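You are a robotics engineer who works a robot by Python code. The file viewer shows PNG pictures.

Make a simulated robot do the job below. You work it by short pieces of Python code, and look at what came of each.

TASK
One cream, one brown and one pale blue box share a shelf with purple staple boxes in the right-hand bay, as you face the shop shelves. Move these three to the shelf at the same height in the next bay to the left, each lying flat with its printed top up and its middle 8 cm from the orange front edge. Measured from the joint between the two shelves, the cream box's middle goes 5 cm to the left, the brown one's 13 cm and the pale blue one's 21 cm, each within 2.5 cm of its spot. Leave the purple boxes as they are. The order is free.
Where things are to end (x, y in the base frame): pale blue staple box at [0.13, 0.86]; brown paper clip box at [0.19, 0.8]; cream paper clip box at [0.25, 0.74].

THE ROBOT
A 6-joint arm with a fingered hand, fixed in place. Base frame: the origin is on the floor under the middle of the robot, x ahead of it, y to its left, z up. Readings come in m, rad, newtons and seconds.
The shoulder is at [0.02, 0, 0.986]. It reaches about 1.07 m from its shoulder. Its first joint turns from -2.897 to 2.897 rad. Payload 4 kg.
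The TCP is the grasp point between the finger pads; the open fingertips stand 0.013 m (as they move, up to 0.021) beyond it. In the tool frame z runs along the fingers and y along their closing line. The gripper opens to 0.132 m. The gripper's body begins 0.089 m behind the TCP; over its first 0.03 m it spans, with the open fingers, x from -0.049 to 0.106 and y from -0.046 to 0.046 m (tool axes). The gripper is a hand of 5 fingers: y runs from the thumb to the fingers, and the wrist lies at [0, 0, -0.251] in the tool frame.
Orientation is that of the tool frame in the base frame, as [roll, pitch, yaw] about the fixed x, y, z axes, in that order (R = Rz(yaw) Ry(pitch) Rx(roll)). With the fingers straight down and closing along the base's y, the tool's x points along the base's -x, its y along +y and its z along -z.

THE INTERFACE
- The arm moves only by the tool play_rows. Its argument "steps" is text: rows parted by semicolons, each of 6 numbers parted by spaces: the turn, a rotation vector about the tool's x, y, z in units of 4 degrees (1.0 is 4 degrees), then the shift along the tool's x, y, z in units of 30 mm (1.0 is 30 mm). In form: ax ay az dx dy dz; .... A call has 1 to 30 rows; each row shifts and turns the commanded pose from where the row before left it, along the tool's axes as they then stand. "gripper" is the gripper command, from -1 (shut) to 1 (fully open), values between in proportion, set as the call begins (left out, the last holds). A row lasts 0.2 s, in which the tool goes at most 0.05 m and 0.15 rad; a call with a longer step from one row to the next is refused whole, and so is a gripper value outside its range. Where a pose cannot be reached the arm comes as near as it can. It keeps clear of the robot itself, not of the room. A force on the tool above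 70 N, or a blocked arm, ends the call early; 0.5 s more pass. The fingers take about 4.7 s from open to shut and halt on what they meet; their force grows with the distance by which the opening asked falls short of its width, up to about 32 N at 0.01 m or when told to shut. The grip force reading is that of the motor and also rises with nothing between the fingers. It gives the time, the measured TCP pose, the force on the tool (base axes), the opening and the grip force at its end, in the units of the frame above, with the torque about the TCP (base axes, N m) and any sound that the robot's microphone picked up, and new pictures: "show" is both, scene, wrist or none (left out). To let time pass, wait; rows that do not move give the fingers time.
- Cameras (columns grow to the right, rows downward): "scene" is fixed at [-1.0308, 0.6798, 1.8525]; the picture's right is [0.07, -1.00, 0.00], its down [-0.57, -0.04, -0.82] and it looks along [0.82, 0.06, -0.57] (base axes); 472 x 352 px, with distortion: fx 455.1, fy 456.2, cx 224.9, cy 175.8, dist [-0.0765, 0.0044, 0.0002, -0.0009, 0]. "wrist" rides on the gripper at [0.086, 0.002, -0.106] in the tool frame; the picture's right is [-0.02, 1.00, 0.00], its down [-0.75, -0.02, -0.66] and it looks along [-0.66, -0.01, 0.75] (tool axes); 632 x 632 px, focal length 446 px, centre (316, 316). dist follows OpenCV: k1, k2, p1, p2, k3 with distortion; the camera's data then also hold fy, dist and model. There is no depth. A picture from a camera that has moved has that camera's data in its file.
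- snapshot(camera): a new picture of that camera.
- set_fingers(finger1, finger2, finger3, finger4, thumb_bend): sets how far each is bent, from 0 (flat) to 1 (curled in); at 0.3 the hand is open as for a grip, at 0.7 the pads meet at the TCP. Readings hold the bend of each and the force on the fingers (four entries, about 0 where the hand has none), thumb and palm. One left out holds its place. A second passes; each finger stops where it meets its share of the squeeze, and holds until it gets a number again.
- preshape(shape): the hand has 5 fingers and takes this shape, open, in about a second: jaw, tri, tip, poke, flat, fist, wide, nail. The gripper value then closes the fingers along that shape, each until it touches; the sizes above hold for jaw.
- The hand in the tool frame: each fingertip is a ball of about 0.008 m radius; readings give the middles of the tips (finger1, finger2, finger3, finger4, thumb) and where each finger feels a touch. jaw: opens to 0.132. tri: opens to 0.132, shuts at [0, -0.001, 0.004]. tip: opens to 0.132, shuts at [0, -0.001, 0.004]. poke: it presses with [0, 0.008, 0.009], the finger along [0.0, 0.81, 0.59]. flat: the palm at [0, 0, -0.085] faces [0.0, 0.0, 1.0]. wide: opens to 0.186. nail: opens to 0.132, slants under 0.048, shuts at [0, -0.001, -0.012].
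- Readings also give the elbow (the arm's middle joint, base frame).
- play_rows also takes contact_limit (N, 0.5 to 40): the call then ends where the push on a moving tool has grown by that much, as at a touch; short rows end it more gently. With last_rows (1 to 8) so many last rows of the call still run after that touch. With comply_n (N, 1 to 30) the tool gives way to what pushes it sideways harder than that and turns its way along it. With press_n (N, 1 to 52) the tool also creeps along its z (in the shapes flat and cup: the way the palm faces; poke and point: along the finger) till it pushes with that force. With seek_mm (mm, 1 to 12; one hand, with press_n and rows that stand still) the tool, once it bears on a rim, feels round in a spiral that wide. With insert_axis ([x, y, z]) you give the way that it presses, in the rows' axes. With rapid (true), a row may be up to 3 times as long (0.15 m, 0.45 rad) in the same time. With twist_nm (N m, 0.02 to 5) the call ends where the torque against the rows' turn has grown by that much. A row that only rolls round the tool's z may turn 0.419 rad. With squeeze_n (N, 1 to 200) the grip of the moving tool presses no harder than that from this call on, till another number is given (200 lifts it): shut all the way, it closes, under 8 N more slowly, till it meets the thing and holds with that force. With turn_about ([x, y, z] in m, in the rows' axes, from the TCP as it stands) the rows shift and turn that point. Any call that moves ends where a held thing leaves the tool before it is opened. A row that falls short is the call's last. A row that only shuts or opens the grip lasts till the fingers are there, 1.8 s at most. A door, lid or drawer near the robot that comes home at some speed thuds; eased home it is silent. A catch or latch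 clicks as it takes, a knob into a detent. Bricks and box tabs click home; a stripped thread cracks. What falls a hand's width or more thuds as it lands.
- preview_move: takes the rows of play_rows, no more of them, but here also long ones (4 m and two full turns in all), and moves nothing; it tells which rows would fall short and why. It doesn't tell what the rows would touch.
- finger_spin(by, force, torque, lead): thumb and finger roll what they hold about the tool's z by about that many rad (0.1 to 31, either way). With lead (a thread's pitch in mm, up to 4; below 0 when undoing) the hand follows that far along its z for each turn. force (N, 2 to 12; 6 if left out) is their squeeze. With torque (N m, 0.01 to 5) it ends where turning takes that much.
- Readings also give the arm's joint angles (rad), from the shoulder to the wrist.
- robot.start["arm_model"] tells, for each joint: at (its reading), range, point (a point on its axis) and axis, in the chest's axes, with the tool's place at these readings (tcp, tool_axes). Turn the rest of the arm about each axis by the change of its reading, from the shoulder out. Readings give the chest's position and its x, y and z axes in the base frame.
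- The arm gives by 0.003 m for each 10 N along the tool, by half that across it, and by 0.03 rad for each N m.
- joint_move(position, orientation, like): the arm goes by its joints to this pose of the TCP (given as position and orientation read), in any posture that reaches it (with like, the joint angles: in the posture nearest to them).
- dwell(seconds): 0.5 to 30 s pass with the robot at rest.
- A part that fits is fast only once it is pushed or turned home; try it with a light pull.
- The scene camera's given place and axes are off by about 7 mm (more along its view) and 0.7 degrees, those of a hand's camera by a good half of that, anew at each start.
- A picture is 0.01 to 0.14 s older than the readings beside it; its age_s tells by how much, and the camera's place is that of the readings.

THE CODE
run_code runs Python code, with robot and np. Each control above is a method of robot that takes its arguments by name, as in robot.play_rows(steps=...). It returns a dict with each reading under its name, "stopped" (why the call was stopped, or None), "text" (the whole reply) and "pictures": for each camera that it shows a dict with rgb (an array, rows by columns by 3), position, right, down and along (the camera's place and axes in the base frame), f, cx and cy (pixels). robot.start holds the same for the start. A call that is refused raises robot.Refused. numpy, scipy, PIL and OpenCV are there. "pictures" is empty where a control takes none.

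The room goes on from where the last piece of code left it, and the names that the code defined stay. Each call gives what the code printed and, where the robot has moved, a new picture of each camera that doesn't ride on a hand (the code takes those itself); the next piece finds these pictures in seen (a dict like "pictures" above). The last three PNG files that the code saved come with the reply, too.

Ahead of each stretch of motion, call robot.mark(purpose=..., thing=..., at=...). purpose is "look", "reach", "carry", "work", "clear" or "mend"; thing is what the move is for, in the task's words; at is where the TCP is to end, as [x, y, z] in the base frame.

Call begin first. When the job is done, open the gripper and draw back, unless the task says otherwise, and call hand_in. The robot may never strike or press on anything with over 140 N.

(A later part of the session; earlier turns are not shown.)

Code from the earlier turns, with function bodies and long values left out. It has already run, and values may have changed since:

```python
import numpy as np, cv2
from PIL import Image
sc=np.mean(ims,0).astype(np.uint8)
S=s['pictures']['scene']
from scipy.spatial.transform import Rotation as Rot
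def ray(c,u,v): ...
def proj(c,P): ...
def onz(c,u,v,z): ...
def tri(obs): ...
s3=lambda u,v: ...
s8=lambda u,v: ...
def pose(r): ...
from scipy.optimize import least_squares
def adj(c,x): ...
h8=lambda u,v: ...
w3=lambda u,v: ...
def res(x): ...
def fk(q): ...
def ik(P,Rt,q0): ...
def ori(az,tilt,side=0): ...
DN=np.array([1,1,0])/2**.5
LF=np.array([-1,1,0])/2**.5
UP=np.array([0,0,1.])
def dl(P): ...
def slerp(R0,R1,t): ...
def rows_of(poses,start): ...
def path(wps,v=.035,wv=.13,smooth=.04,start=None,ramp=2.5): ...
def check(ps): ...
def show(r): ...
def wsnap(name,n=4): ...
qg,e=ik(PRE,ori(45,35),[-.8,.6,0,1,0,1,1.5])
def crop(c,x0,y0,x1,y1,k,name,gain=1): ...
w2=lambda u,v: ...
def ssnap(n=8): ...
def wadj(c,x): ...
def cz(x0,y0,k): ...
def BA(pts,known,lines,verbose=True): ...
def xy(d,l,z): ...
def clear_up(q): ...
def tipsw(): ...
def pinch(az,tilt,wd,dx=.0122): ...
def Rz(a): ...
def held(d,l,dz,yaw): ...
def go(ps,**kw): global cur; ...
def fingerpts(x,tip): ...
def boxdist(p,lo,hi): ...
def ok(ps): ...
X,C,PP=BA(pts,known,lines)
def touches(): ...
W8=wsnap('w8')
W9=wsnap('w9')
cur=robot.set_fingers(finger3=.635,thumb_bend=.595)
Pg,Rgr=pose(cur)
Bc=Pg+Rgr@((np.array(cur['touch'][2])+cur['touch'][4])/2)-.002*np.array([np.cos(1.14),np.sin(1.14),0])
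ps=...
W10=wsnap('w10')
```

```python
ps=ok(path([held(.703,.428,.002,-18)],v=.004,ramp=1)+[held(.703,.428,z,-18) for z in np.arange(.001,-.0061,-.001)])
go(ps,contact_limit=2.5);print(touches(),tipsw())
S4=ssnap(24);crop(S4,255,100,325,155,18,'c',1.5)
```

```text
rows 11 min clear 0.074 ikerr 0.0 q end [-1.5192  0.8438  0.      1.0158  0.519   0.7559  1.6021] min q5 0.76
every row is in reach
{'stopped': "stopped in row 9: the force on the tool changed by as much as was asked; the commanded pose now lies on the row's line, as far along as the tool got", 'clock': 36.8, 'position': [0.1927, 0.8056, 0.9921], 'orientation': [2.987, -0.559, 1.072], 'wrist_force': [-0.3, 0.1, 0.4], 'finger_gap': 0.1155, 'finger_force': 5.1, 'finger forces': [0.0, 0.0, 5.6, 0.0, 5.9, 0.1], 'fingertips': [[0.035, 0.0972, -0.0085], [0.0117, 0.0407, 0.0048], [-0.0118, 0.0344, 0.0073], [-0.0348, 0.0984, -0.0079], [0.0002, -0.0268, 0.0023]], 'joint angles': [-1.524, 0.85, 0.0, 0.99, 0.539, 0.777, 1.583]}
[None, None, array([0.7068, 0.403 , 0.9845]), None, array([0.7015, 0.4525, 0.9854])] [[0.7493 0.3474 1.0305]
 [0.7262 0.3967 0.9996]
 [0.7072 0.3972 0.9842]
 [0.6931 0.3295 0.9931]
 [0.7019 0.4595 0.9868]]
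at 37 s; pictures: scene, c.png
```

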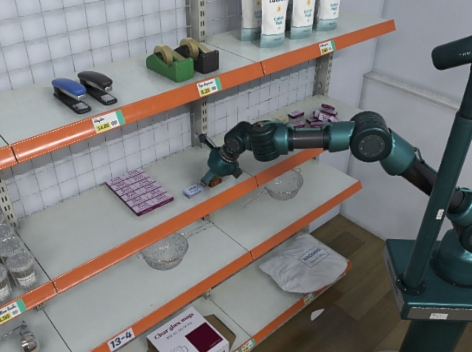

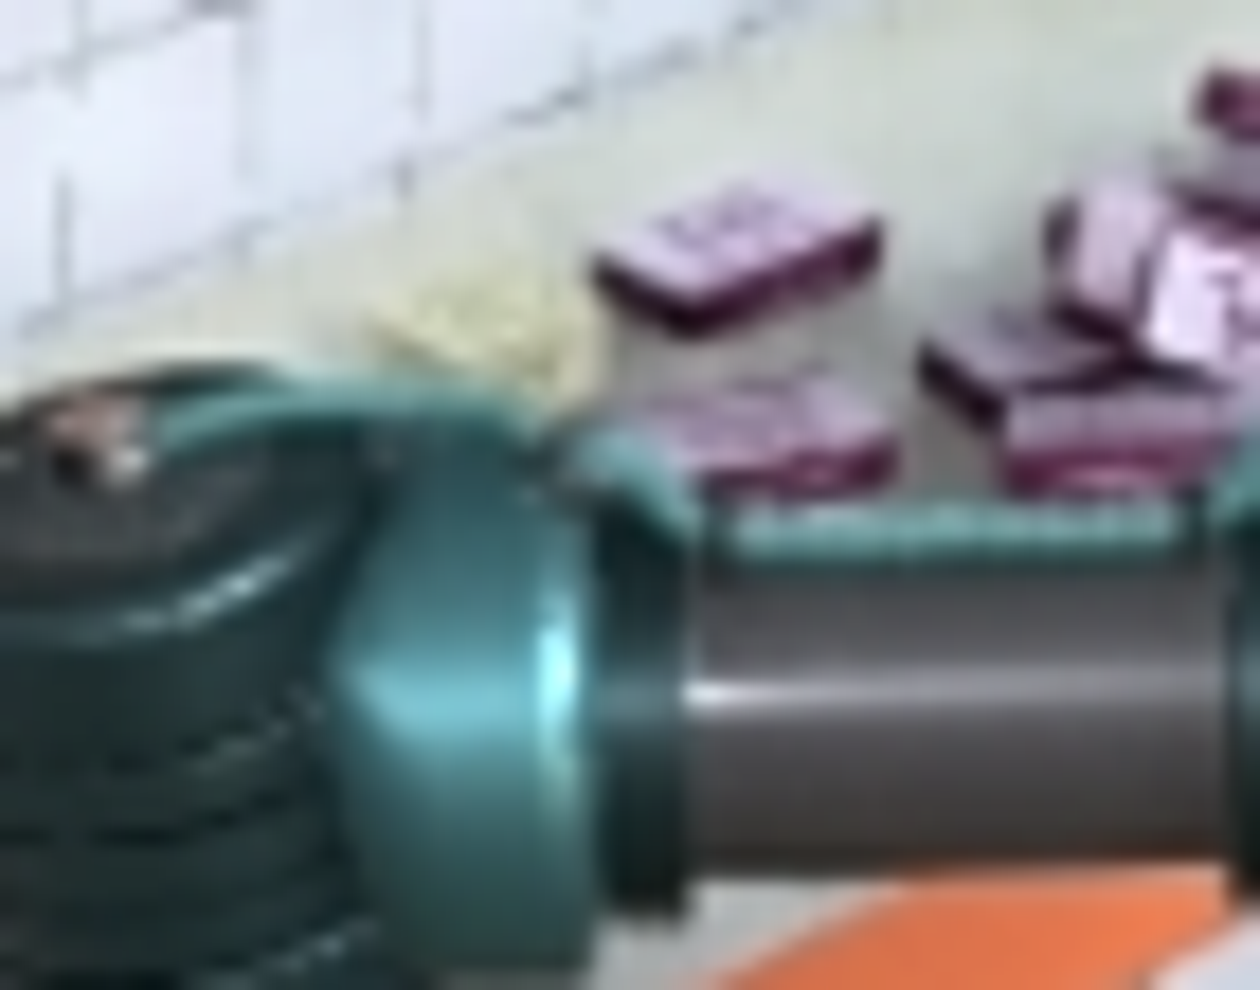

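```python
im=cv2.resize(S4['rgb'][90:230,190:430],None,fx=5,fy=5,interpolation=cv2.INTER_CUBIC);im=np.clip(im*1.4,0,255).astype(np.uint8)
P,Rr,jp=fk(np.array(cur['joint angles']))
for c,r in[(jp[3],.07),(jp[4],.07),(jp[5],.06),(jp[6],.055),(P+Rr@[.086,0,-.106],.03)]:
    u=(proj(C['S'],c)[0]+.5-[190,90])*5;rr=r/((c-C['S']['position'])@C['S']['along'])*455*5
    cv2.circle(im,tuple(int(a) for a in u),int(rr),(255,255,0),1);cv2.circle(im,tuple(int(a) for a in u),3,(255,0,0),-1)
Image.fromarray(im).save('a.png')
print([dl(onz(C['S'],*s8(*u),.994)) for u in[(363,260),(405,238),(462,258),(430,283)]])
for az,t,d,z in[(42,45,.81,1.06),(42,50,.81,1.06),(42,55,.80,1.06),(42,45,.85,1.04),(42,40,.85,1.03),(42,35,.85,1.02),(42,35,.85,.992)]:
    Rg,off=pinch(az,t,.048);q,e=ik(xy(d,-.055,z),Rg,qg);print(az,t,d,z,q,round(e,4),round(clear_up(q),3))
```

```text
[array([ 0.8687, -0.0422,  0.994 ]), array([ 0.8718, -0.0766,  0.994 ]), array([ 0.8373, -0.0825,  0.994 ]), array([ 0.8291, -0.0497,  0.994 ])]
42 45 0.81 1.06 [-0.7504  0.5648  0.      1.4307  0.0454  0.3608  1.3844] 0.0 0.018
42 50 0.81 1.06 [-0.7507  0.5454  0.      1.5137  0.0447  0.2101  1.3902] 0.0 0.035
42 55 0.8 1.06 [-0.7505  0.5133  0.      1.6245  0.0446  0.0443  1.3962] 0.0 0.057
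42 45 0.85 1.04 [-0.7528  0.6702  0.      1.2929  0.0478  0.3933  1.3838] 0.0 0.02
42 40 0.85 1.03 [-0.7525  0.7066  0.      1.2091  0.0494  0.5278  1.3782] 0.0 0.017
42 35 0.85 1.02 [-0.7524  0.7503  0.      1.1146  0.0524  0.6658  1.3717] 0.0 0.015
42 35 0.85 0.992 [-0.7521  0.7664  0.      1.1625  0.0498  0.6019  1.3756] 0.0 0.036
at 37 s; pictures: a.png
```

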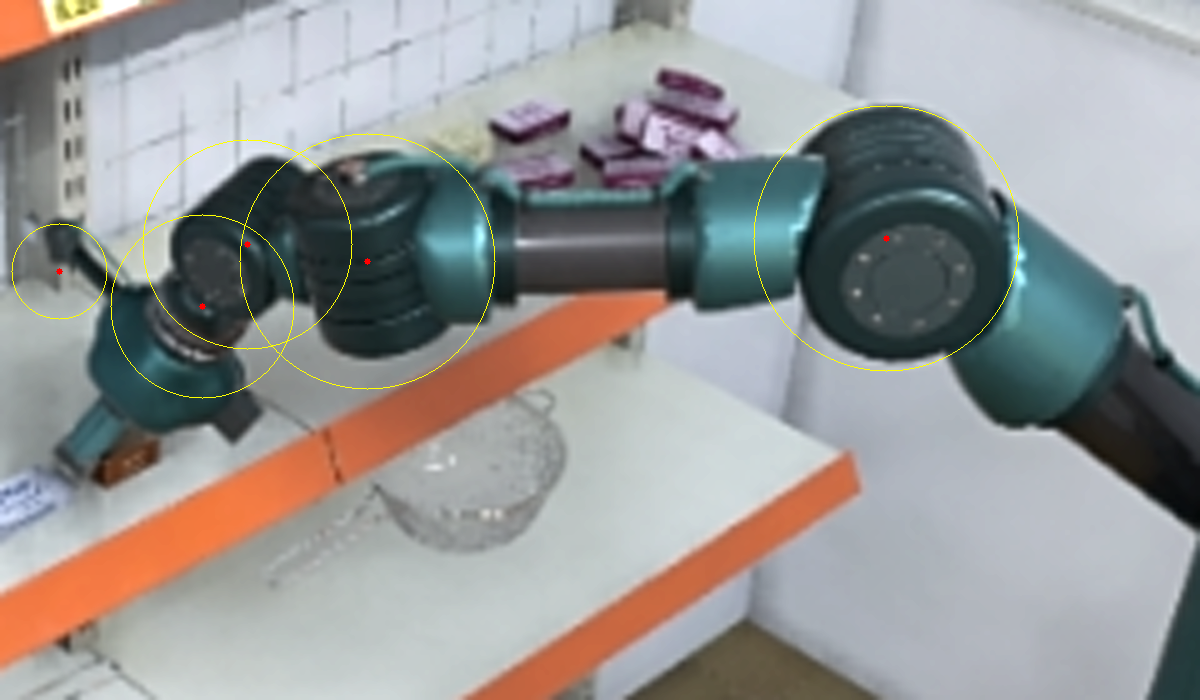

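```python
Rg,off=pinch(42,42,.048);P,Rr=pose(cur)
wps=[(P+UP*.045-LF*.004,Rr),(xy(.73,.22,1.055),slerp(Rr,Rg,.8)),(xy(.835,-.05,1.05),Rg)]
ps=ok(path(wps,v=.028,smooth=.015));print(np.array([dl(a) for a,b in ps[:5]]))
robot.mark(purpose='clear',thing='brown paper clip box',at=P.tolist())
cur=robot.set_fingers(finger3=.50,thumb_bend=.565);show(cur)
robot.mark(purpose='reach',thing='cream paper clip box',at=xy(.85,-.06,.992).tolist())
go(ok(path(wps,v=.028,smooth=.015)),gripper=-.05);print(cur['shape'],tipsw())
W11=wsnap('w11');W11['pose']=pose(cur)
```

```text
rows 22 min clear 0.006 ikerr 0.0 q end [-0.7603  0.6445  0.      1.2865  0.0545  0.4778  1.3834] min q5 0.44
every row is in reach
[[0.7059 0.4324 1.0028]
 [0.7059 0.4304 1.0239]
 [0.7075 0.4156 1.0381]
 [0.7105 0.3893 1.0405]
 [0.7136 0.3627 1.0428]]
{'stopped': None, 'clock': 37.6, 'position': [0.1927, 0.8056, 0.992], 'orientation': [2.987, -0.559, 1.072], 'wrist_force': [-0.6, 0.1, 0.6], 'finger_gap': 0.1231, 'finger_force': 0.0, 'finger forces': [0.1, 0.0, 0.1, 0.1, 0.0, 0.1], 'fingertips': [[0.0351, 0.0994, -0.009], [0.0117, 0.0407, 0.0048], [-0.0127, 0.0404, 0.0056], [-0.0353, 0.0992, -0.0096], [0.0, -0.0349, 0.0025]], 'joint angles': [-1.524, 0.85, 0.0, 0.991, 0.538, 0.775, 1.585]}
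rows 22 min clear 0.006 ikerr 0.0 q end [-0.7603  0.6445  0.      1.2865  0.0545  0.4778  1.3834] min q5 0.44
every row is in reach
{'stopped': None, 'clock': 42.5, 'position': [0.6259, 0.5556, 1.0477], 'orientation': [2.953, -0.71, 0.969], 'wrist_force': [0.7, 0.4, -0.9], 'finger_gap': 0.0624, 'finger_force': 0.0, 'finger forces': [0.0, 0.0, 0.1, 0.0, 0.0, 0.0], 'fingertips': [[0.0358, 0.1029, -0.0117], [0.0116, 0.0401, 0.0053], [-0.012, 0.0394, 0.0053], [-0.036, 0.1032, -0.0128], [-0.0002, -0.0415, 0.0029]], 'joint angles': [-0.763, 0.649, 0.0, 1.286, 0.059, 0.476, 1.388]}
tip [[ 0.8605 -0.1456  1.0944]
 [ 0.85   -0.0881  1.057 ]
 [ 0.8323 -0.0907  1.0415]
 [ 0.8062 -0.1558  1.0484]
 [ 0.8348 -0.0089  1.0395]]
at 42 s; pictures: scene, w11.png
```

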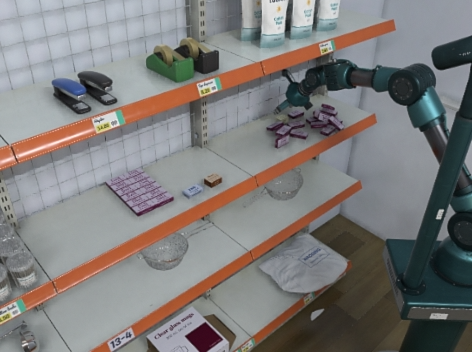

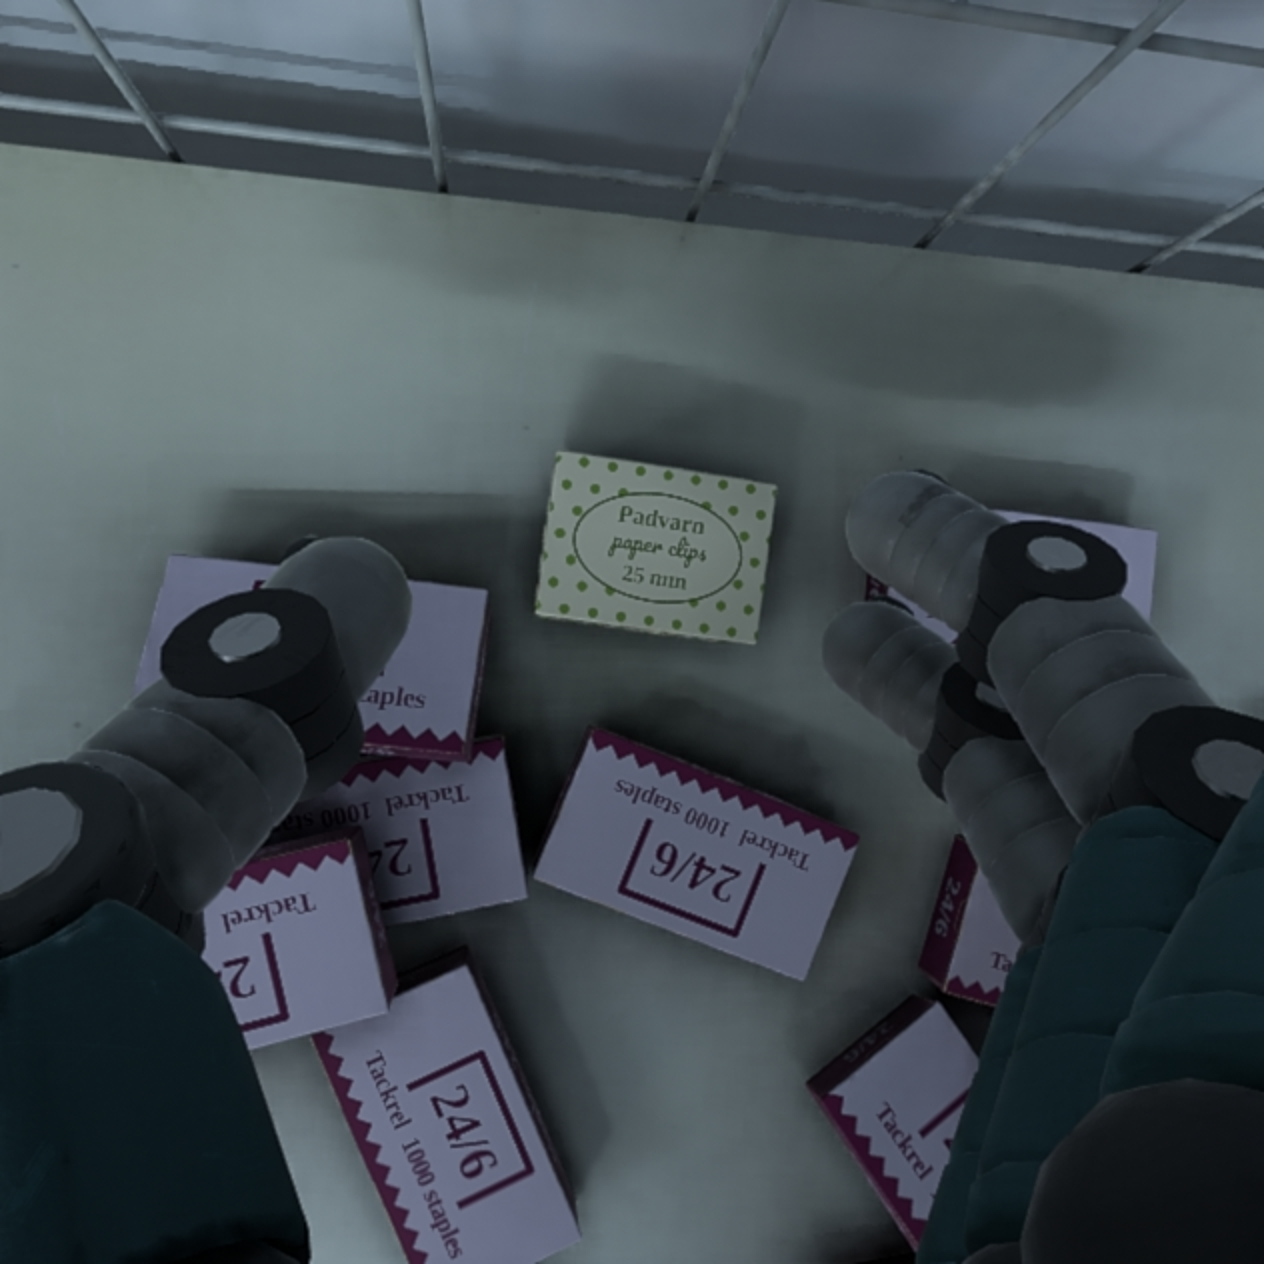

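```python
Wk=wadj(W11,X[6:12]*.6);P,Rr=W11['pose']
def tool_at(c,u,x):
    P,Rr=c['pose'];o,d=ray(wadj(c,X[6:12]),*w2(*u));o=Rr.T@(o-P);d=Rr.T@d;return o+d*(x-o[0])/d[0]
print('thumb W11',tool_at(W11,(245,637),.012),tool_at(W11,(8,840),.0135),'r',tool_at(W11,(160,660),.0115))
print('thumb W9',tool_at(W9,(299,633),.012),tool_at(W9,(50,827),.0135),tool_at(W9,(183,815),.013))
print('f2',tool_at(W11,(1056,553),.022),tool_at(W11,(1247,768),.023),tool_at(W11,(1126,570),.0215),tool_at(W11,(1135,750),.0225))
for n,z,us in[('cream',.990,[(535,615),(755,644),(777,486),(557,451)]),('F',.985,[(534,877),(803,980),(860,836),(593,728)]),('R',.985,[(1157,532),(1000,510),(877,590)]),('Rb',.971,[(866,590)]),('under',.985,[(527,898),(503,735)]),('back',.971,[(0,143),(1264,288)])]:
    c=np.array([onz(Wk,*w2(*u),z) for u in us]);e=np.roll(c,-1,0)-c;print(n,[dl(a) for a in c],dl(c.mean(0)),np.linalg.norm(e,axis=1),np.degrees(np.arctan2(e[:,1],e[:,0])))
crop(W11,50,210,460,480,3,'a',1.8)
S0=dict(S);S0['rgb']=sc;crop(S0,260,104,312,144,24,'c',1.5)
```

```text
thumb W11 [ 0.012  -0.0467 -0.0175] [ 0.0135 -0.0591 -0.0491] r [ 0.0115 -0.0561 -0.0211]
thumb W9 [ 0.012  -0.0408 -0.0196] [ 0.0135 -0.0561 -0.0499] [ 0.013  -0.044  -0.0481]
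f2 [ 0.022   0.053  -0.0142] [ 0.023   0.0576 -0.0487] [ 0.0215  0.0604 -0.017 ] [ 0.0225  0.0488 -0.0461]
cream [array([ 0.8359, -0.0384,  0.99  ]), array([ 0.8322, -0.0867,  0.99  ]), array([ 0.8672, -0.0899,  0.99  ]), array([ 0.8711, -0.0413,  0.99  ])] [ 0.8516 -0.0641  0.99  ] [0.0485 0.0352 0.0488 0.0353] [ -49.4743   39.7295  130.4074 -139.6726]
F [array([ 0.7791, -0.0412,  0.985 ]), array([ 0.7566, -0.1031,  0.985 ]), array([ 0.7895, -0.115 ,  0.985 ]), array([ 0.8119, -0.0524,  0.985 ])] [ 0.7843 -0.0779  0.985 ] [0.0659 0.035  0.0665 0.0347] [ -64.9454   25.1099  115.262  -153.8705]
R [array([ 0.864 , -0.1861,  0.985 ]), array([ 0.8665, -0.1455,  0.985 ]), array([ 0.846 , -0.1163,  0.985 ])] [ 0.8588 -0.1493  0.985 ] [0.0406 0.0357 0.0721] [131.5073 169.9898 -30.5429]
Rb [array([ 0.8469, -0.1194,  0.971 ])] [ 0.8469 -0.1194  0.971 ] [0.] [0.]
under [array([ 0.7745, -0.0399,  0.985 ]), array([ 0.8097, -0.0329,  0.985 ])] [ 0.7921 -0.0364  0.985 ] [0.0359 0.0359] [  56.203 -123.797]
back [array([0.9323, 0.0813, 0.971 ]), array([ 0.9324, -0.2247,  0.971 ])] [ 0.9324 -0.0717  0.971 ] [0.3061 0.3061] [-44.964 135.036]
at 42 s; pictures: a.png, c.png
```

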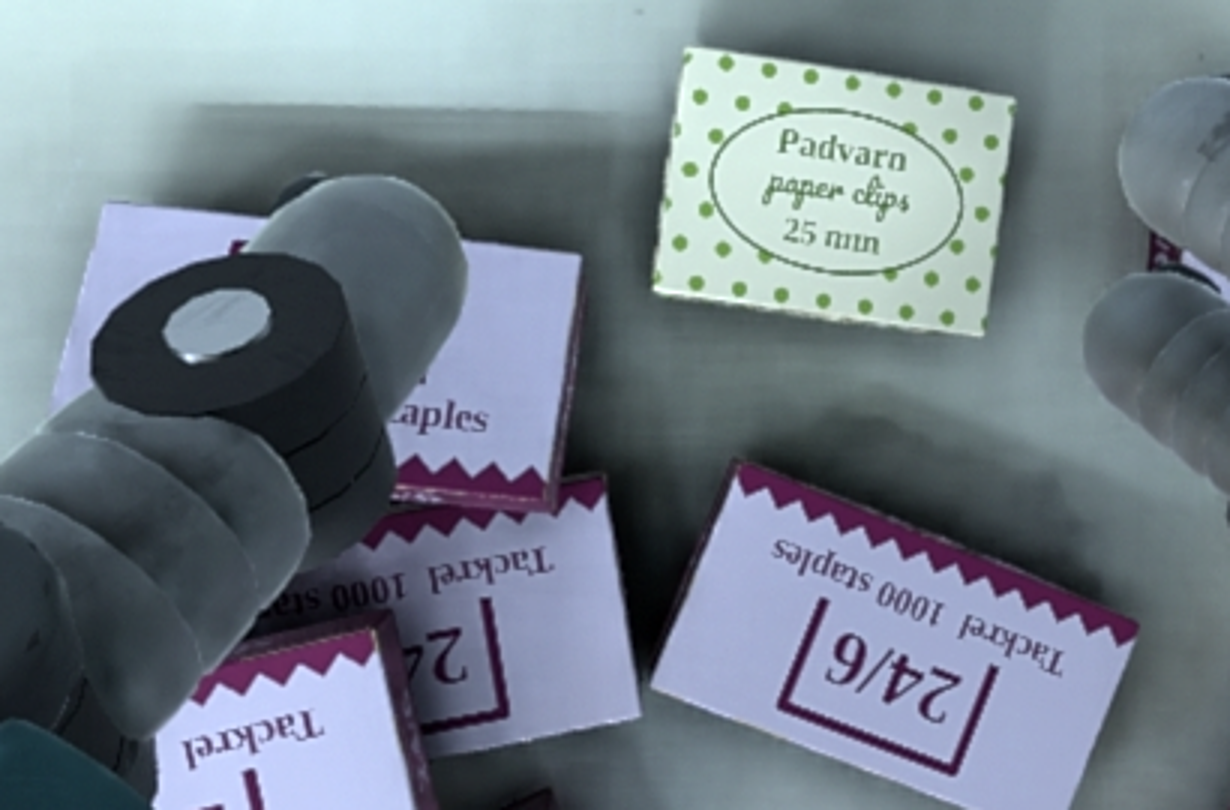

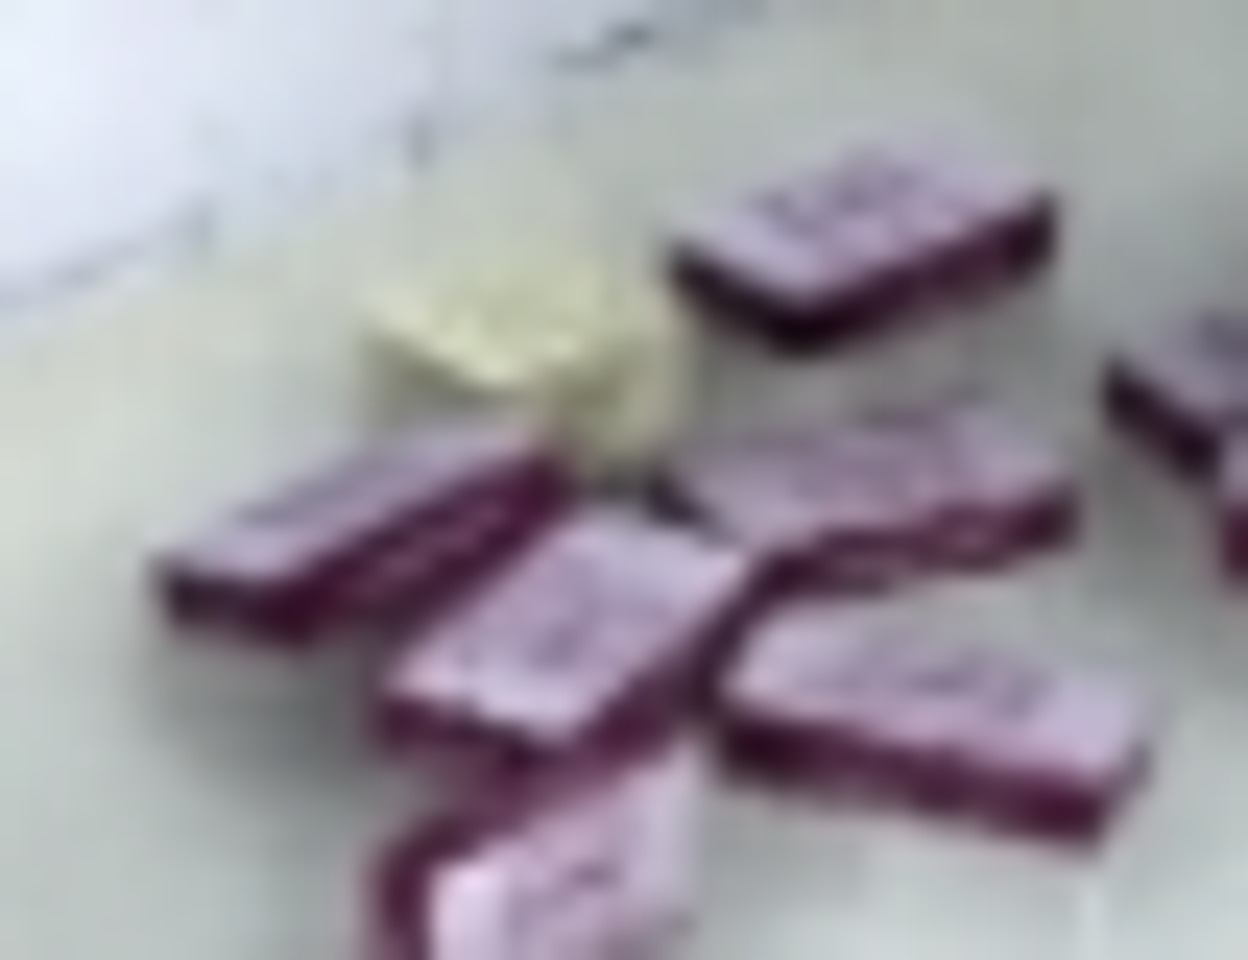

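```python
c24=cz(260,104,24)
refs=[((1078,480),(803,980)),((660,462),(593,728)),((975,390),(860,836)),((925,135),(1157,532)),((1152,705),(580,1237))]
dd=np.array([proj(C['S'],onz(Wk,*w2(*b),.985))[0]-c24(*a) for a,b in refs]);print(dd);dd=dd.mean(0)
for n,a,b in[('cBL',(355,320),(557,451)),('cFL',(525,395),(535,615)),('cFR',(685,310),(755,644)),('ABL',(152,565),(170,555)),('AFR',(550,422),(463,742)),('ABR',(410,405),(488,590)),('BBR',(590,505),(349,838)),('BFR',(755,555),(388,1012))]:
    Pp,e=tri([(C['S'],*(np.array(c24(*a))+dd)),(Wk,*w2(*b))]);print(n,dl(Pp),e)
# pose fit of leaning box A
Lx,Ly,Lz=.066,.035,.0145
def corners(x): 
    Rr=Rot.from_rotvec(x[3:]).as_matrix()
    return {(i,j,k):xy(*(x[:3]+Rr@[i*Ly/2,j*Lx/2,k*Lz/2])) for i in(-1,1) for j in(-1,1) for k in(-1,1)}
def rs(x):
    c=corners(x);o=[]
    for k,u in[((1,1,1),(170,555)),((1,-1,1),(488,590)),((-1,-1,1),(464,753)),((-1,-1,-1),(471,762))]:o+=list((proj(Wk,c[k])[0]-w2(*u))/1)
    for k,u in[((1,1,1),(152,565)),((-1,1,1),(285,578)),((-1,-1,1),(550,422)),((-1,1,-1),(300,640))]:o+=list((proj(C['S'],c[k])[0]-c24(*u)-dd)/.6)
    o.append((min(a[2] for a in c.values())-.9705)/.0005);return o
fA=least_squares(rs,[.825,.005,.985,0,0,0]);print(fA.x,fA.fun)
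for k,v in corners(fA.x).items():print(k,dl(v))
```

```text
[[ 1.0198  0.7728]
 [-0.2617  0.4417]
 [ 1.0836  0.7189]
 [ 0.9676  0.0965]
 [ 0.8496  0.3918]]
cBL [ 0.8695 -0.0419  0.9928] [0.0013, 0.0013]
cFL [ 0.8328 -0.0409  0.9934] [0.004, 0.004]
cFR [ 0.8321 -0.0855  0.9945] [0.0001, 0.0001]
ABL [0.8424 0.0355 0.9848] [0.0025, 0.0025]
AFR [ 0.8094 -0.0258  1.0026] [0.0008, 0.0008]
ABR [ 0.8409 -0.028   0.9923] [0.0005, 0.0005]
BBR [ 0.7877 -0.0073  1.0024] [0.004, 0.004]
BFR [ 0.7559 -0.0151  1.0031] [0.002, 0.002]
[ 0.8238  0.0053  0.9859 -0.085   0.3151 -0.0638] [-0.1544  0.3426  0.1455 -0.9431  0.3236 -0.4058  0.4576  1.601  -2.0587
 -0.2922 -1.8269  0.2679  0.1296  0.7053 -1.5011  1.6826  0.2529]
(-1, -1, -1) [ 0.8033 -0.0267  0.9875]
(-1, -1, 1) [ 0.8078 -0.0257  1.0013]
(-1, 1, -1) [0.8066 0.0389 0.9814]
(-1, 1, 1) [0.8111 0.04   0.9951]
(1, -1, -1) [ 0.8365 -0.0294  0.9768]
(1, -1, 1) [ 0.8411 -0.0283  0.9905]
(1, 1, -1) [0.8398 0.0362 0.9706]
(1, 1, 1) [0.8443 0.0373 0.9844]
at 42 s; pictures: none, as the robot has not moved
```

```python
def cyl(c,r,h):
    a=np.linspace(0,2*np.pi,20,endpoint=False)
    return [(np.array(c)+[x,r*np.cos(t),r*np.sin(t)],0.) for x in np.linspace(-h,h,5) for t in a]
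def cap(a,b,r): return [(np.array(a)*(1-t)+np.array(b)*t,r) for t in np.linspace(0,1,8)]
def hand(yt,y3,y2):
    H={}
    tip=[0,-yt,.003];dip=[0,-.0408-(yt-.034)*.8,-.0185];pip=[0,-.0561-(yt-.034)*.4,-.0495]
    H['th']=cap(tip,dip,.010)+cyl(dip,.0108,.0115)+cap(dip,pip,.0115)+cyl(pip,.0125,.013)+cap(pip,[0,-.03,-.095],.014)+[(np.array([x,-yt-.006,.0135]),0.) for x in(-.0065,.0065)]
    for n,x,y in(('f3',-.012,y3),('f2',.012,y2)):
        tip=[x,y,.0055];dip=[x,y+.0135,-.014];pip=[x,.0576+(y-.04)*.6,-.0487]
        H[n]=cap(tip,dip,.008)+cyl(dip,.0085,.0095)+cap(dip,pip,.0095)+cyl(pip,.01,.011)+[(np.array([x+e,y+.003,.014]),0.) for e in(-.005,.005)]
    H['f4']=[(a,.0105) for a in fingerpts(-.035,[-.0354,.099,-.009])]
    return {k:(np.array([a for a,b in v]),np.array([b for a,b in v])) for k,v in H.items()}
def flat(d,l,a,z=.978,h=Lz):return(np.array([d,l,z]),Rz(a),np.array([Ly,Lx,h])/2)
obs=dict(A=(fA.x[:3]+[0,0,.001],Rot.from_rotvec(fA.x[3:]).as_matrix(),np.array([Ly,Lx,Lz])/2),F=flat(.7843,-.078,-20),R=flat(.8487,-.151,-3.5),B=flat(.775,.018,8,.987,.034),Q=flat(.772,-.168,0),pile=(np.array([.73,-.23,.995]),np.eye(3),np.array([.06,.06,.03])))
M=np.stack([DN,LF,UP])
def clr(T,Rr,H):
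    out={}
    for k,(pp,rr) in H.items():
        w=(T+pp@Rr.T)@M.T;best=(9,'')
        for n,(c,Rb,h) in obs.items():
            qd=np.abs((w-c)@Rb)-h;sd=np.linalg.norm(np.maximum(qd,0),axis=1)+np.minimum(qd.max(1),0)
            best=min(best,(round(float((sd-rr).min())*1000,1),n))
        out[k]=best
    return out
H1=hand(.040,.038,.038);H2=hand(.031,.033,.038)
for az in(40,36,32):
  for t in(28,32):
    for do in(0.001,.004):
        Rg,off=pinch(az,t,.048);T=xy(.851+do,-.0638,.9875)-Rg@off
        q,e=ik(T,Rg,qg);q2,e2=ik(T+UP*.04,Rg,qg)
        print(az,t,do,clr(T,Rg,H1),clr(T,Rg,H2)['th'],round(clear_up(q),3),round(clear_up(q2),3),round(e2,4))
```

```text
40 28 0.001 {'th': (-0.9, 'A'), 'f3': (6.5, 'R'), 'f2': (9, ''), 'f4': (1.7, 'R')} (-0.5, 'A') 0.03 0.002 0.0
40 28 0.004 {'th': (0.2, 'A'), 'f3': (6.7, 'R'), 'f2': (9, ''), 'f4': (1.0, 'R')} (0.9, 'A') 0.032 0.003 0.0
40 32 0.001 {'th': (-2.0, 'A'), 'f3': (6.5, 'R'), 'f2': (9, ''), 'f4': (0.8, 'R')} (-1.5, 'A') 0.032 0.004 0.0
40 32 0.004 {'th': (-0.2, 'A'), 'f3': (6.7, 'R'), 'f2': (9, ''), 'f4': (-0.1, 'R')} (0.2, 'A') 0.032 0.005 0.0
36 28 0.001 {'th': (0.5, 'A'), 'f3': (6.7, 'R'), 'f2': (9, ''), 'f4': (5.5, 'R')} (0.8, 'A') 0.031 0.003 0.0
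36 28 0.004 {'th': (3.0, 'A'), 'f3': (6.9, 'R'), 'f2': (9, ''), 'f4': (3.6, 'R')} (3.4, 'A') 0.032 0.004 0.0
36 32 0.001 {'th': (0.1, 'A'), 'f3': (6.7, 'R'), 'f2': (9, ''), 'f4': (5.1, 'R')} (0.4, 'A') 0.032 0.004 0.0
36 32 0.004 {'th': (2.4, 'A'), 'f3': (6.9, 'R'), 'f2': (9, ''), 'f4': (3.0, 'R')} (2.6, 'A') 0.033 0.005 0.0
32 28 0.001 {'th': (3.5, 'A'), 'f3': (7.1, 'R'), 'f2': (9, ''), 'f4': (9, '')} (3.5, 'A') 0.032 0.004 0.0
32 28 0.004 {'th': (6.2, 'A'), 'f3': (7.3, 'R'), 'f2': (9, ''), 'f4': (8.5, 'R')} (6.3, 'A') 0.034 0.005 0.0
32 32 0.001 {'th': (2.7, 'A'), 'f3': (7.1, 'R'), 'f2': (9, ''), 'f4': (9, '')} (2.8, 'A') 0.033 0.006 0.0
32 32 0.004 {'th': (5.1, 'A'), 'f3': (7.3, 'R'), 'f2': (9, ''), 'f4': (8.3, 'R')} (5.3, 'A') 0.034 0.007 0.0
at 42 s; pictures: none, as the robot has not moved
```

```python
Rg,off=pinch(32,30,.048);T=xy(.8545,-.0638,.987)-Rg@off
robot.mark(purpose='reach',thing='cream paper clip box',at=T.tolist())
ps=ok(path([(T+UP*.022,Rg)],v=.008,wv=.05))
for a,b in ps: print(clr(a,b,H1))
go(ps);print(tipsw())
W12=wsnap('w12');W12['pose']=pose(cur);crop(W12,0,150,632,500,2,'a',1.7)
```

```text
rows 7 min clear 0.006 ikerr 0.0 q end [-0.7906  0.8445  0.      0.9074  0.2259  0.8713  1.4169] min q5 0.51
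every row is in reach
{'th': (9, ''), 'f3': (9, ''), 'f2': (9, ''), 'f4': (9, '')}
{'th': (9, ''), 'f3': (9, ''), 'f2': (9, ''), 'f4': (9, '')}
{'th': (9, ''), 'f3': (9, ''), 'f2': (9, ''), 'f4': (9, '')}
{'th': (9, ''), 'f3': (9, ''), 'f2': (9, ''), 'f4': (9, '')}
{'th': (9, ''), 'f3': (9, ''), 'f2': (9, ''), 'f4': (9, '')}
{'th': (9, ''), 'f3': (9, ''), 'f2': (9, ''), 'f4': (9, '')}
{'th': (9, ''), 'f3': (9, ''), 'f2': (9, ''), 'f4': (9, '')}
{'stopped': None, 'clock': 44.3, 'position': [0.6501, 0.5616, 1.0159], 'orientation': [3.012, -0.516, 0.775], 'wrist_force': [-0.8, -0.3, -0.2], 'finger_gap': 0.0624, 'finger_force': 0.0, 'finger forces': [0.0, 0.0, 0.0, 0.1, 0.1, 0.0], 'fingertips': [[0.0358, 0.1029, -0.0117], [0.0116, 0.0401, 0.0053], [-0.012, 0.0394, 0.0053], [-0.036, 0.1032, -0.0128], [-0.0002, -0.0415, 0.0029]], 'joint angles': [-0.787, 0.834, 0.0, 0.93, 0.209, 0.853, 1.424]}
[[ 0.8746 -0.1633  1.0552]
 [ 0.8665 -0.1031  1.0216]
 [ 0.846  -0.1022  1.0098]
 [ 0.8116 -0.1628  1.0208]
 [ 0.8611 -0.0218  1.0086]]
at 44 s; pictures: scene, w12.png, a.png
```

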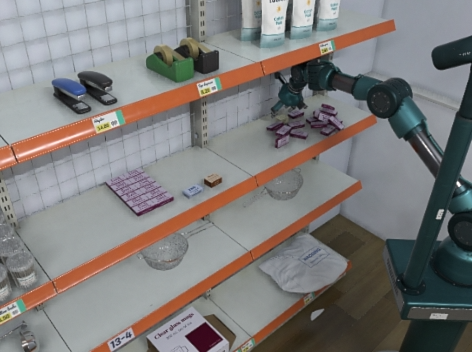

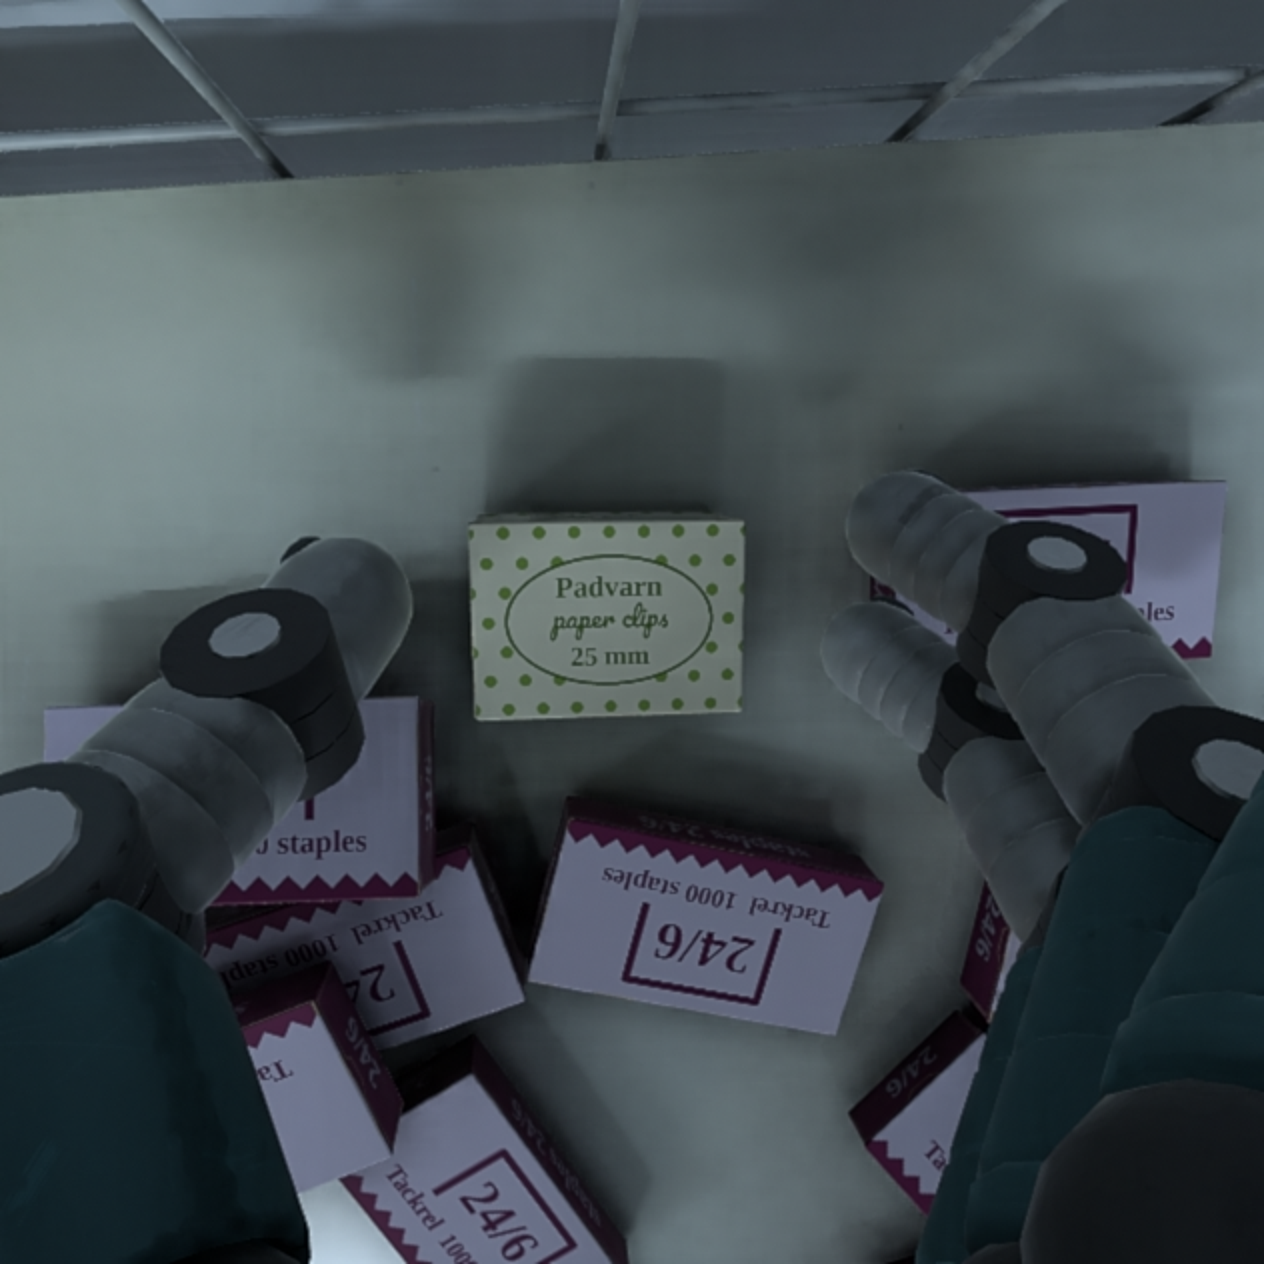

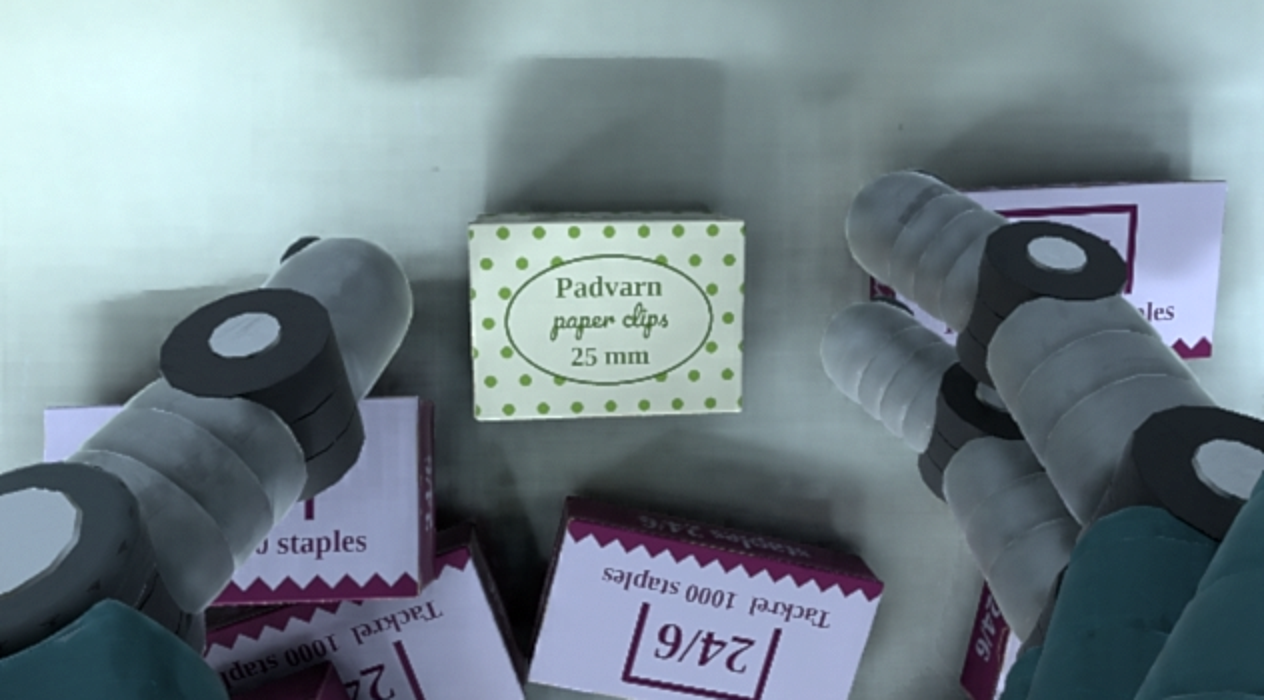

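```python
Wm=wadj(W12,X[6:12]*.6)
for z in(.990,.993):
    c=np.array([onz(Wm,*w2(*u),z) for u in[(474,720),(742,711),(745,520),(469,523)]]);e=np.roll(c,-1,0)-c;print(dl(c.mean(0)),np.linalg.norm(e,axis=1),np.degrees(np.arctan2(e[:,1],e[:,0])))
for n,a,b in[('cFL',(535,615),(474,720)),('cBR',(777,486),(745,520)),('ABR',(488,590),(418,697)),('AFR',(464,753),(417,895)),('F',(534,877),(527,980)),('F2',(860,836),(884,886)),('R',(1157,532),(1227,481)),('dot',(527,428),(436,468))]:
    Pp,e=tri([(Wk,*w2(*a)),(Wm,*w2(*b))]);print(n,dl(Pp),e)
print(dl(onz(Wm,*w2(418,697),.991)),dl(onz(Wm,*w2(1211,656),.985)),dl(onz(Wm,*w2(869,595),.971)))
```

```text
[ 0.8491 -0.0623  0.99  ] [0.0495 0.0355 0.0488 0.0355] [ -49.8652   40.4851  130.141  -140.6075]
[ 0.8497 -0.0621  0.993 ] [0.0485 0.0348 0.0479 0.0348] [ -49.8652   40.4851  130.141  -140.6075]
cFL [ 0.836  -0.0376  0.9992] [0.0006, 0.0006]
cBR [ 0.8655 -0.0865  0.9997] [0.0006, 0.0006]
ABR [ 0.8405 -0.0281  0.9966] [0.0003, 0.0003]
AFR [ 0.8085 -0.0251  1.0057] [0.0007, 0.0007]
F [ 0.7809 -0.0404  0.9913] [0.0006, 0.0006]
F2 [ 0.7912 -0.1112  0.9927] [0.0006, 0.0006]
R [ 0.8632 -0.182   0.9894] [0.0005, 0.0005]
dot [ 0.8784 -0.0343  0.9783] [0.0005, 0.0005]
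[ 0.8392 -0.0269  0.991 ] [ 0.8278 -0.1833  0.985 ] [ 0.845  -0.1176  0.971 ]
at 44 s; pictures: none, as the robot has not moved
```

```python
T=xy(.8535,-.0625,.9865)-Rg@off
go(ok(path([(T,Rg)],v=.004,ramp=1.5)),contact_limit=2.0);print(tipsw(),touches())
assert cur['stopped'] is None and not any(t is not None for t in touches())
cur=robot.set_fingers(finger3=.65,thumb_bend=.592);show(cur);print(cur['bend'],tipsw(),touches())
W13=wsnap('w13');W13['pose']=pose(cur);crop(W13,0,0,632,632,2,'w13',1.7)
```

```text
rows 7 min clear 0.02 ikerr 0.0 q end [-0.7907  0.8476  0.      0.9642  0.2115  0.8128  1.4364] min q5 0.81
every row is in reach
{'stopped': None, 'clock': 46.0, 'position': [0.6513, 0.5623, 0.9949], 'orientation': [3.009, -0.503, 0.765], 'wrist_force': [0.1, -0.4, 0.4], 'finger_gap': 0.0624, 'finger_force': 0.0, 'finger forces': [0.0, 0.0, 0.0, 0.0, 0.1, 0.1], 'fingertips': [[0.0358, 0.1029, -0.0117], [0.0116, 0.0401, 0.0053], [-0.012, 0.0394, 0.0053], [-0.036, 0.1032, -0.0128], [-0.0002, -0.0415, 0.0029]], 'joint angles': [-0.792, 0.852, 0.0, 0.951, 0.215, 0.827, 1.436]}
[[ 0.8753 -0.1638  1.0342]
 [ 0.8675 -0.1036  1.0005]
 [ 0.8468 -0.1025  0.9891]
 [ 0.8119 -0.1626  1.0006]
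 [ 0.8628 -0.0223  0.9875]] []
{'stopped': None, 'clock': 47.3, 'position': [0.6514, 0.5622, 0.9953], 'orientation': [3.007, -0.505, 0.765], 'wrist_force': [0.3, 0.2, 0.5], 'finger_gap': 0.1223, 'finger_force': 2.2, 'finger forces': [0.1, 0.0, 2.4, 0.1, 2.7, 0.0], 'fingertips': [[0.0358, 0.1029, -0.0117], [0.0116, 0.0401, 0.0053], [-0.0124, 0.0316, 0.0075], [-0.036, 0.1032, -0.0128], [-0.0006, -0.0294, 0.0033]], 'joint angles': [-0.792, 0.852, 0.0, 0.951, 0.215, 0.827, 1.435]}
[0.0, 0.51, 0.55, 0.01, 0.59] [[ 0.8751 -0.1638  1.0349]
 [ 0.8674 -0.1037  1.001 ]
 [ 0.8482 -0.0952  0.9865]
 [ 0.8118 -0.1627  1.0011]
 [ 0.8617 -0.0344  0.9887]] [None, None, array([ 0.8493, -0.0896,  0.9878]), None, array([ 0.861 , -0.0428,  0.9895])]
at 47 s; pictures: scene, w13.png
```

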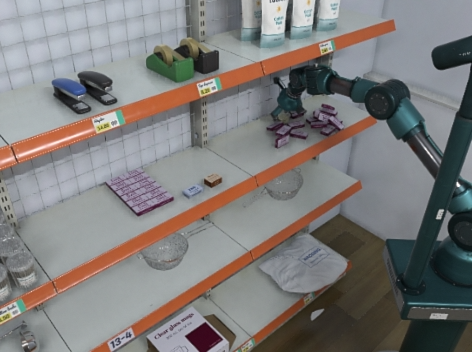

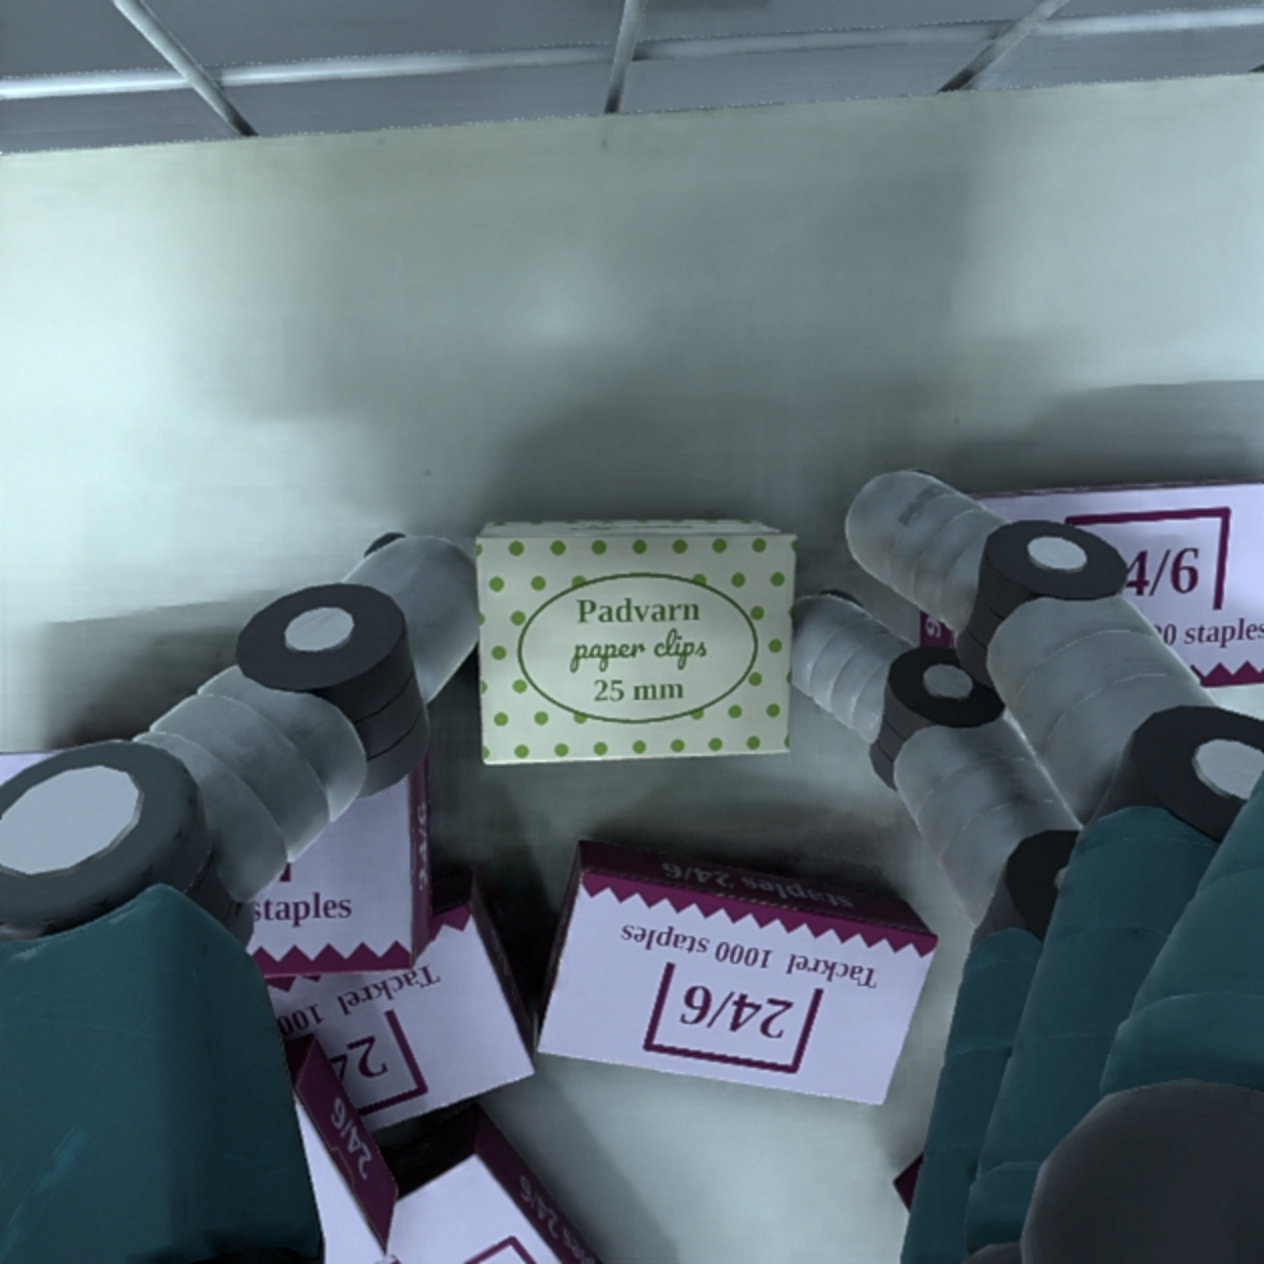

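```python
cur=robot.set_fingers(finger3=.65,thumb_bend=.61);show(cur);print(cur['bend'],touches())
assert cur['finger forces'][4]>4
Pg,Rgr=pose(cur);Bc=Pg+Rgr@((np.array(cur['touch'][2])+cur['touch'][4])/2)-.0045*DN;offb=Rgr.T@(Bc-Pg);b=dl(Bc)
ps=ok(path([held(b[0]+.005,b[1],.034,0),held(.855,.03,.034,2),held(.80,.15,.034,4),held(.708,.325,.03,6),held(.703,.345,.012,6)],v=.022,wv=.05,smooth=.02))
print(np.array([dl(P+Rr@offb) for P,Rr in ps]))
robot.mark(purpose='carry',thing='cream paper clip box',at=held(.703,.347,0,6)[0].tolist())
go(ps);print(touches(),tipsw())
W14=wsnap('w14');W14['pose']=pose(cur)
```

```text
{'stopped': None, 'clock': 48.2, 'position': [0.6502, 0.5611, 0.9954], 'orientation': [3.009, -0.505, 0.757], 'wrist_force': [-0.7, 0.0, 0.1], 'finger_gap': 0.1178, 'finger_force': 5.6, 'finger forces': [0.0, 0.1, 5.8, 0.1, 6.3, 0.0], 'fingertips': [[0.0358, 0.1029, -0.0117], [0.0116, 0.0401, 0.0053], [-0.0122, 0.0348, 0.0066], [-0.036, 0.1032, -0.0128], [-0.0002, -0.0246, 0.0026]], 'joint angles': [-0.794, 0.853, 0.0, 0.948, 0.225, 0.829, 1.438]}
[0.0, 0.51, 0.53, 0.01, 0.62] [None, None, array([ 0.8472, -0.0933,  0.989 ]), None, array([ 0.8591, -0.0476,  0.989 ])]
rows 25 min clear 0.006 ikerr 0.0 q end [-1.4517  0.7892  0.      1.0499  0.6066  0.8486  1.6444] min q5 0.85
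every row is in reach
[[ 0.8499 -0.0705  0.9973]
 [ 0.8522 -0.0695  1.0131]
 [ 0.8537 -0.058   1.0225]
 [ 0.8541 -0.0375  1.023 ]
 [ 0.8544 -0.0165  1.023 ]
 [ 0.8547  0.0045  1.023 ]
 [ 0.854   0.0253  1.023 ]
 [ 0.848   0.045   1.023 ]
 [ 0.8394  0.0641  1.023 ]
 [ 0.8306  0.0832  1.023 ]
 [ 0.8219  0.1023  1.023 ]
 [ 0.8131  0.1214  1.023 ]
 [ 0.8043  0.1405  1.023 ]
 [ 0.795   0.1593  1.0228]
 [ 0.7853  0.178   1.0224]
 [ 0.7755  0.1966  1.0219]
 [ 0.7657  0.2152  1.0215]
 [ 0.7559  0.2338  1.0211]
 [ 0.7462  0.2524  1.0207]
 [ 0.7364  0.271   1.0202]
 [ 0.7266  0.2896  1.0198]
 [ 0.7168  0.3082  1.0193]
 [ 0.7085  0.3261  1.0157]
 [ 0.7046  0.3388  1.0065]
 [ 0.703   0.345   1.001 ]]
{'stopped': None, 'clock': 53.7, 'position': [0.253, 0.7514, 1.0048], 'orientation': [3.002, -0.507, 0.867], 'wrist_force': [0.3, -0.7, -0.8], 'finger_gap': 0.1171, 'finger_force': 6.3, 'finger forces': [0.1, 0.0, 6.0, 0.1, 6.0, 0.0], 'fingertips': [[0.0358, 0.1029, -0.0117], [0.0116, 0.0401, 0.0053], [-0.0118, 0.0359, 0.0065], [-0.036, 0.1032, -0.0128], [0.0006, -0.0239, 0.0036]], 'joint angles': [-1.454, 0.791, 0.0, 1.058, 0.609, 0.84, 1.642]}
[None, None, array([0.7043, 0.3213, 0.9975]), None, array([0.711 , 0.3682, 0.9988])] [[0.737  0.254  1.0448]
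 [0.7235 0.3129 1.0107]
 [0.7036 0.3153 0.9978]
 [0.674  0.2487 1.011 ]
 [0.7122 0.3758 0.9991]]
at 54 s; pictures: scene, w14.png
```

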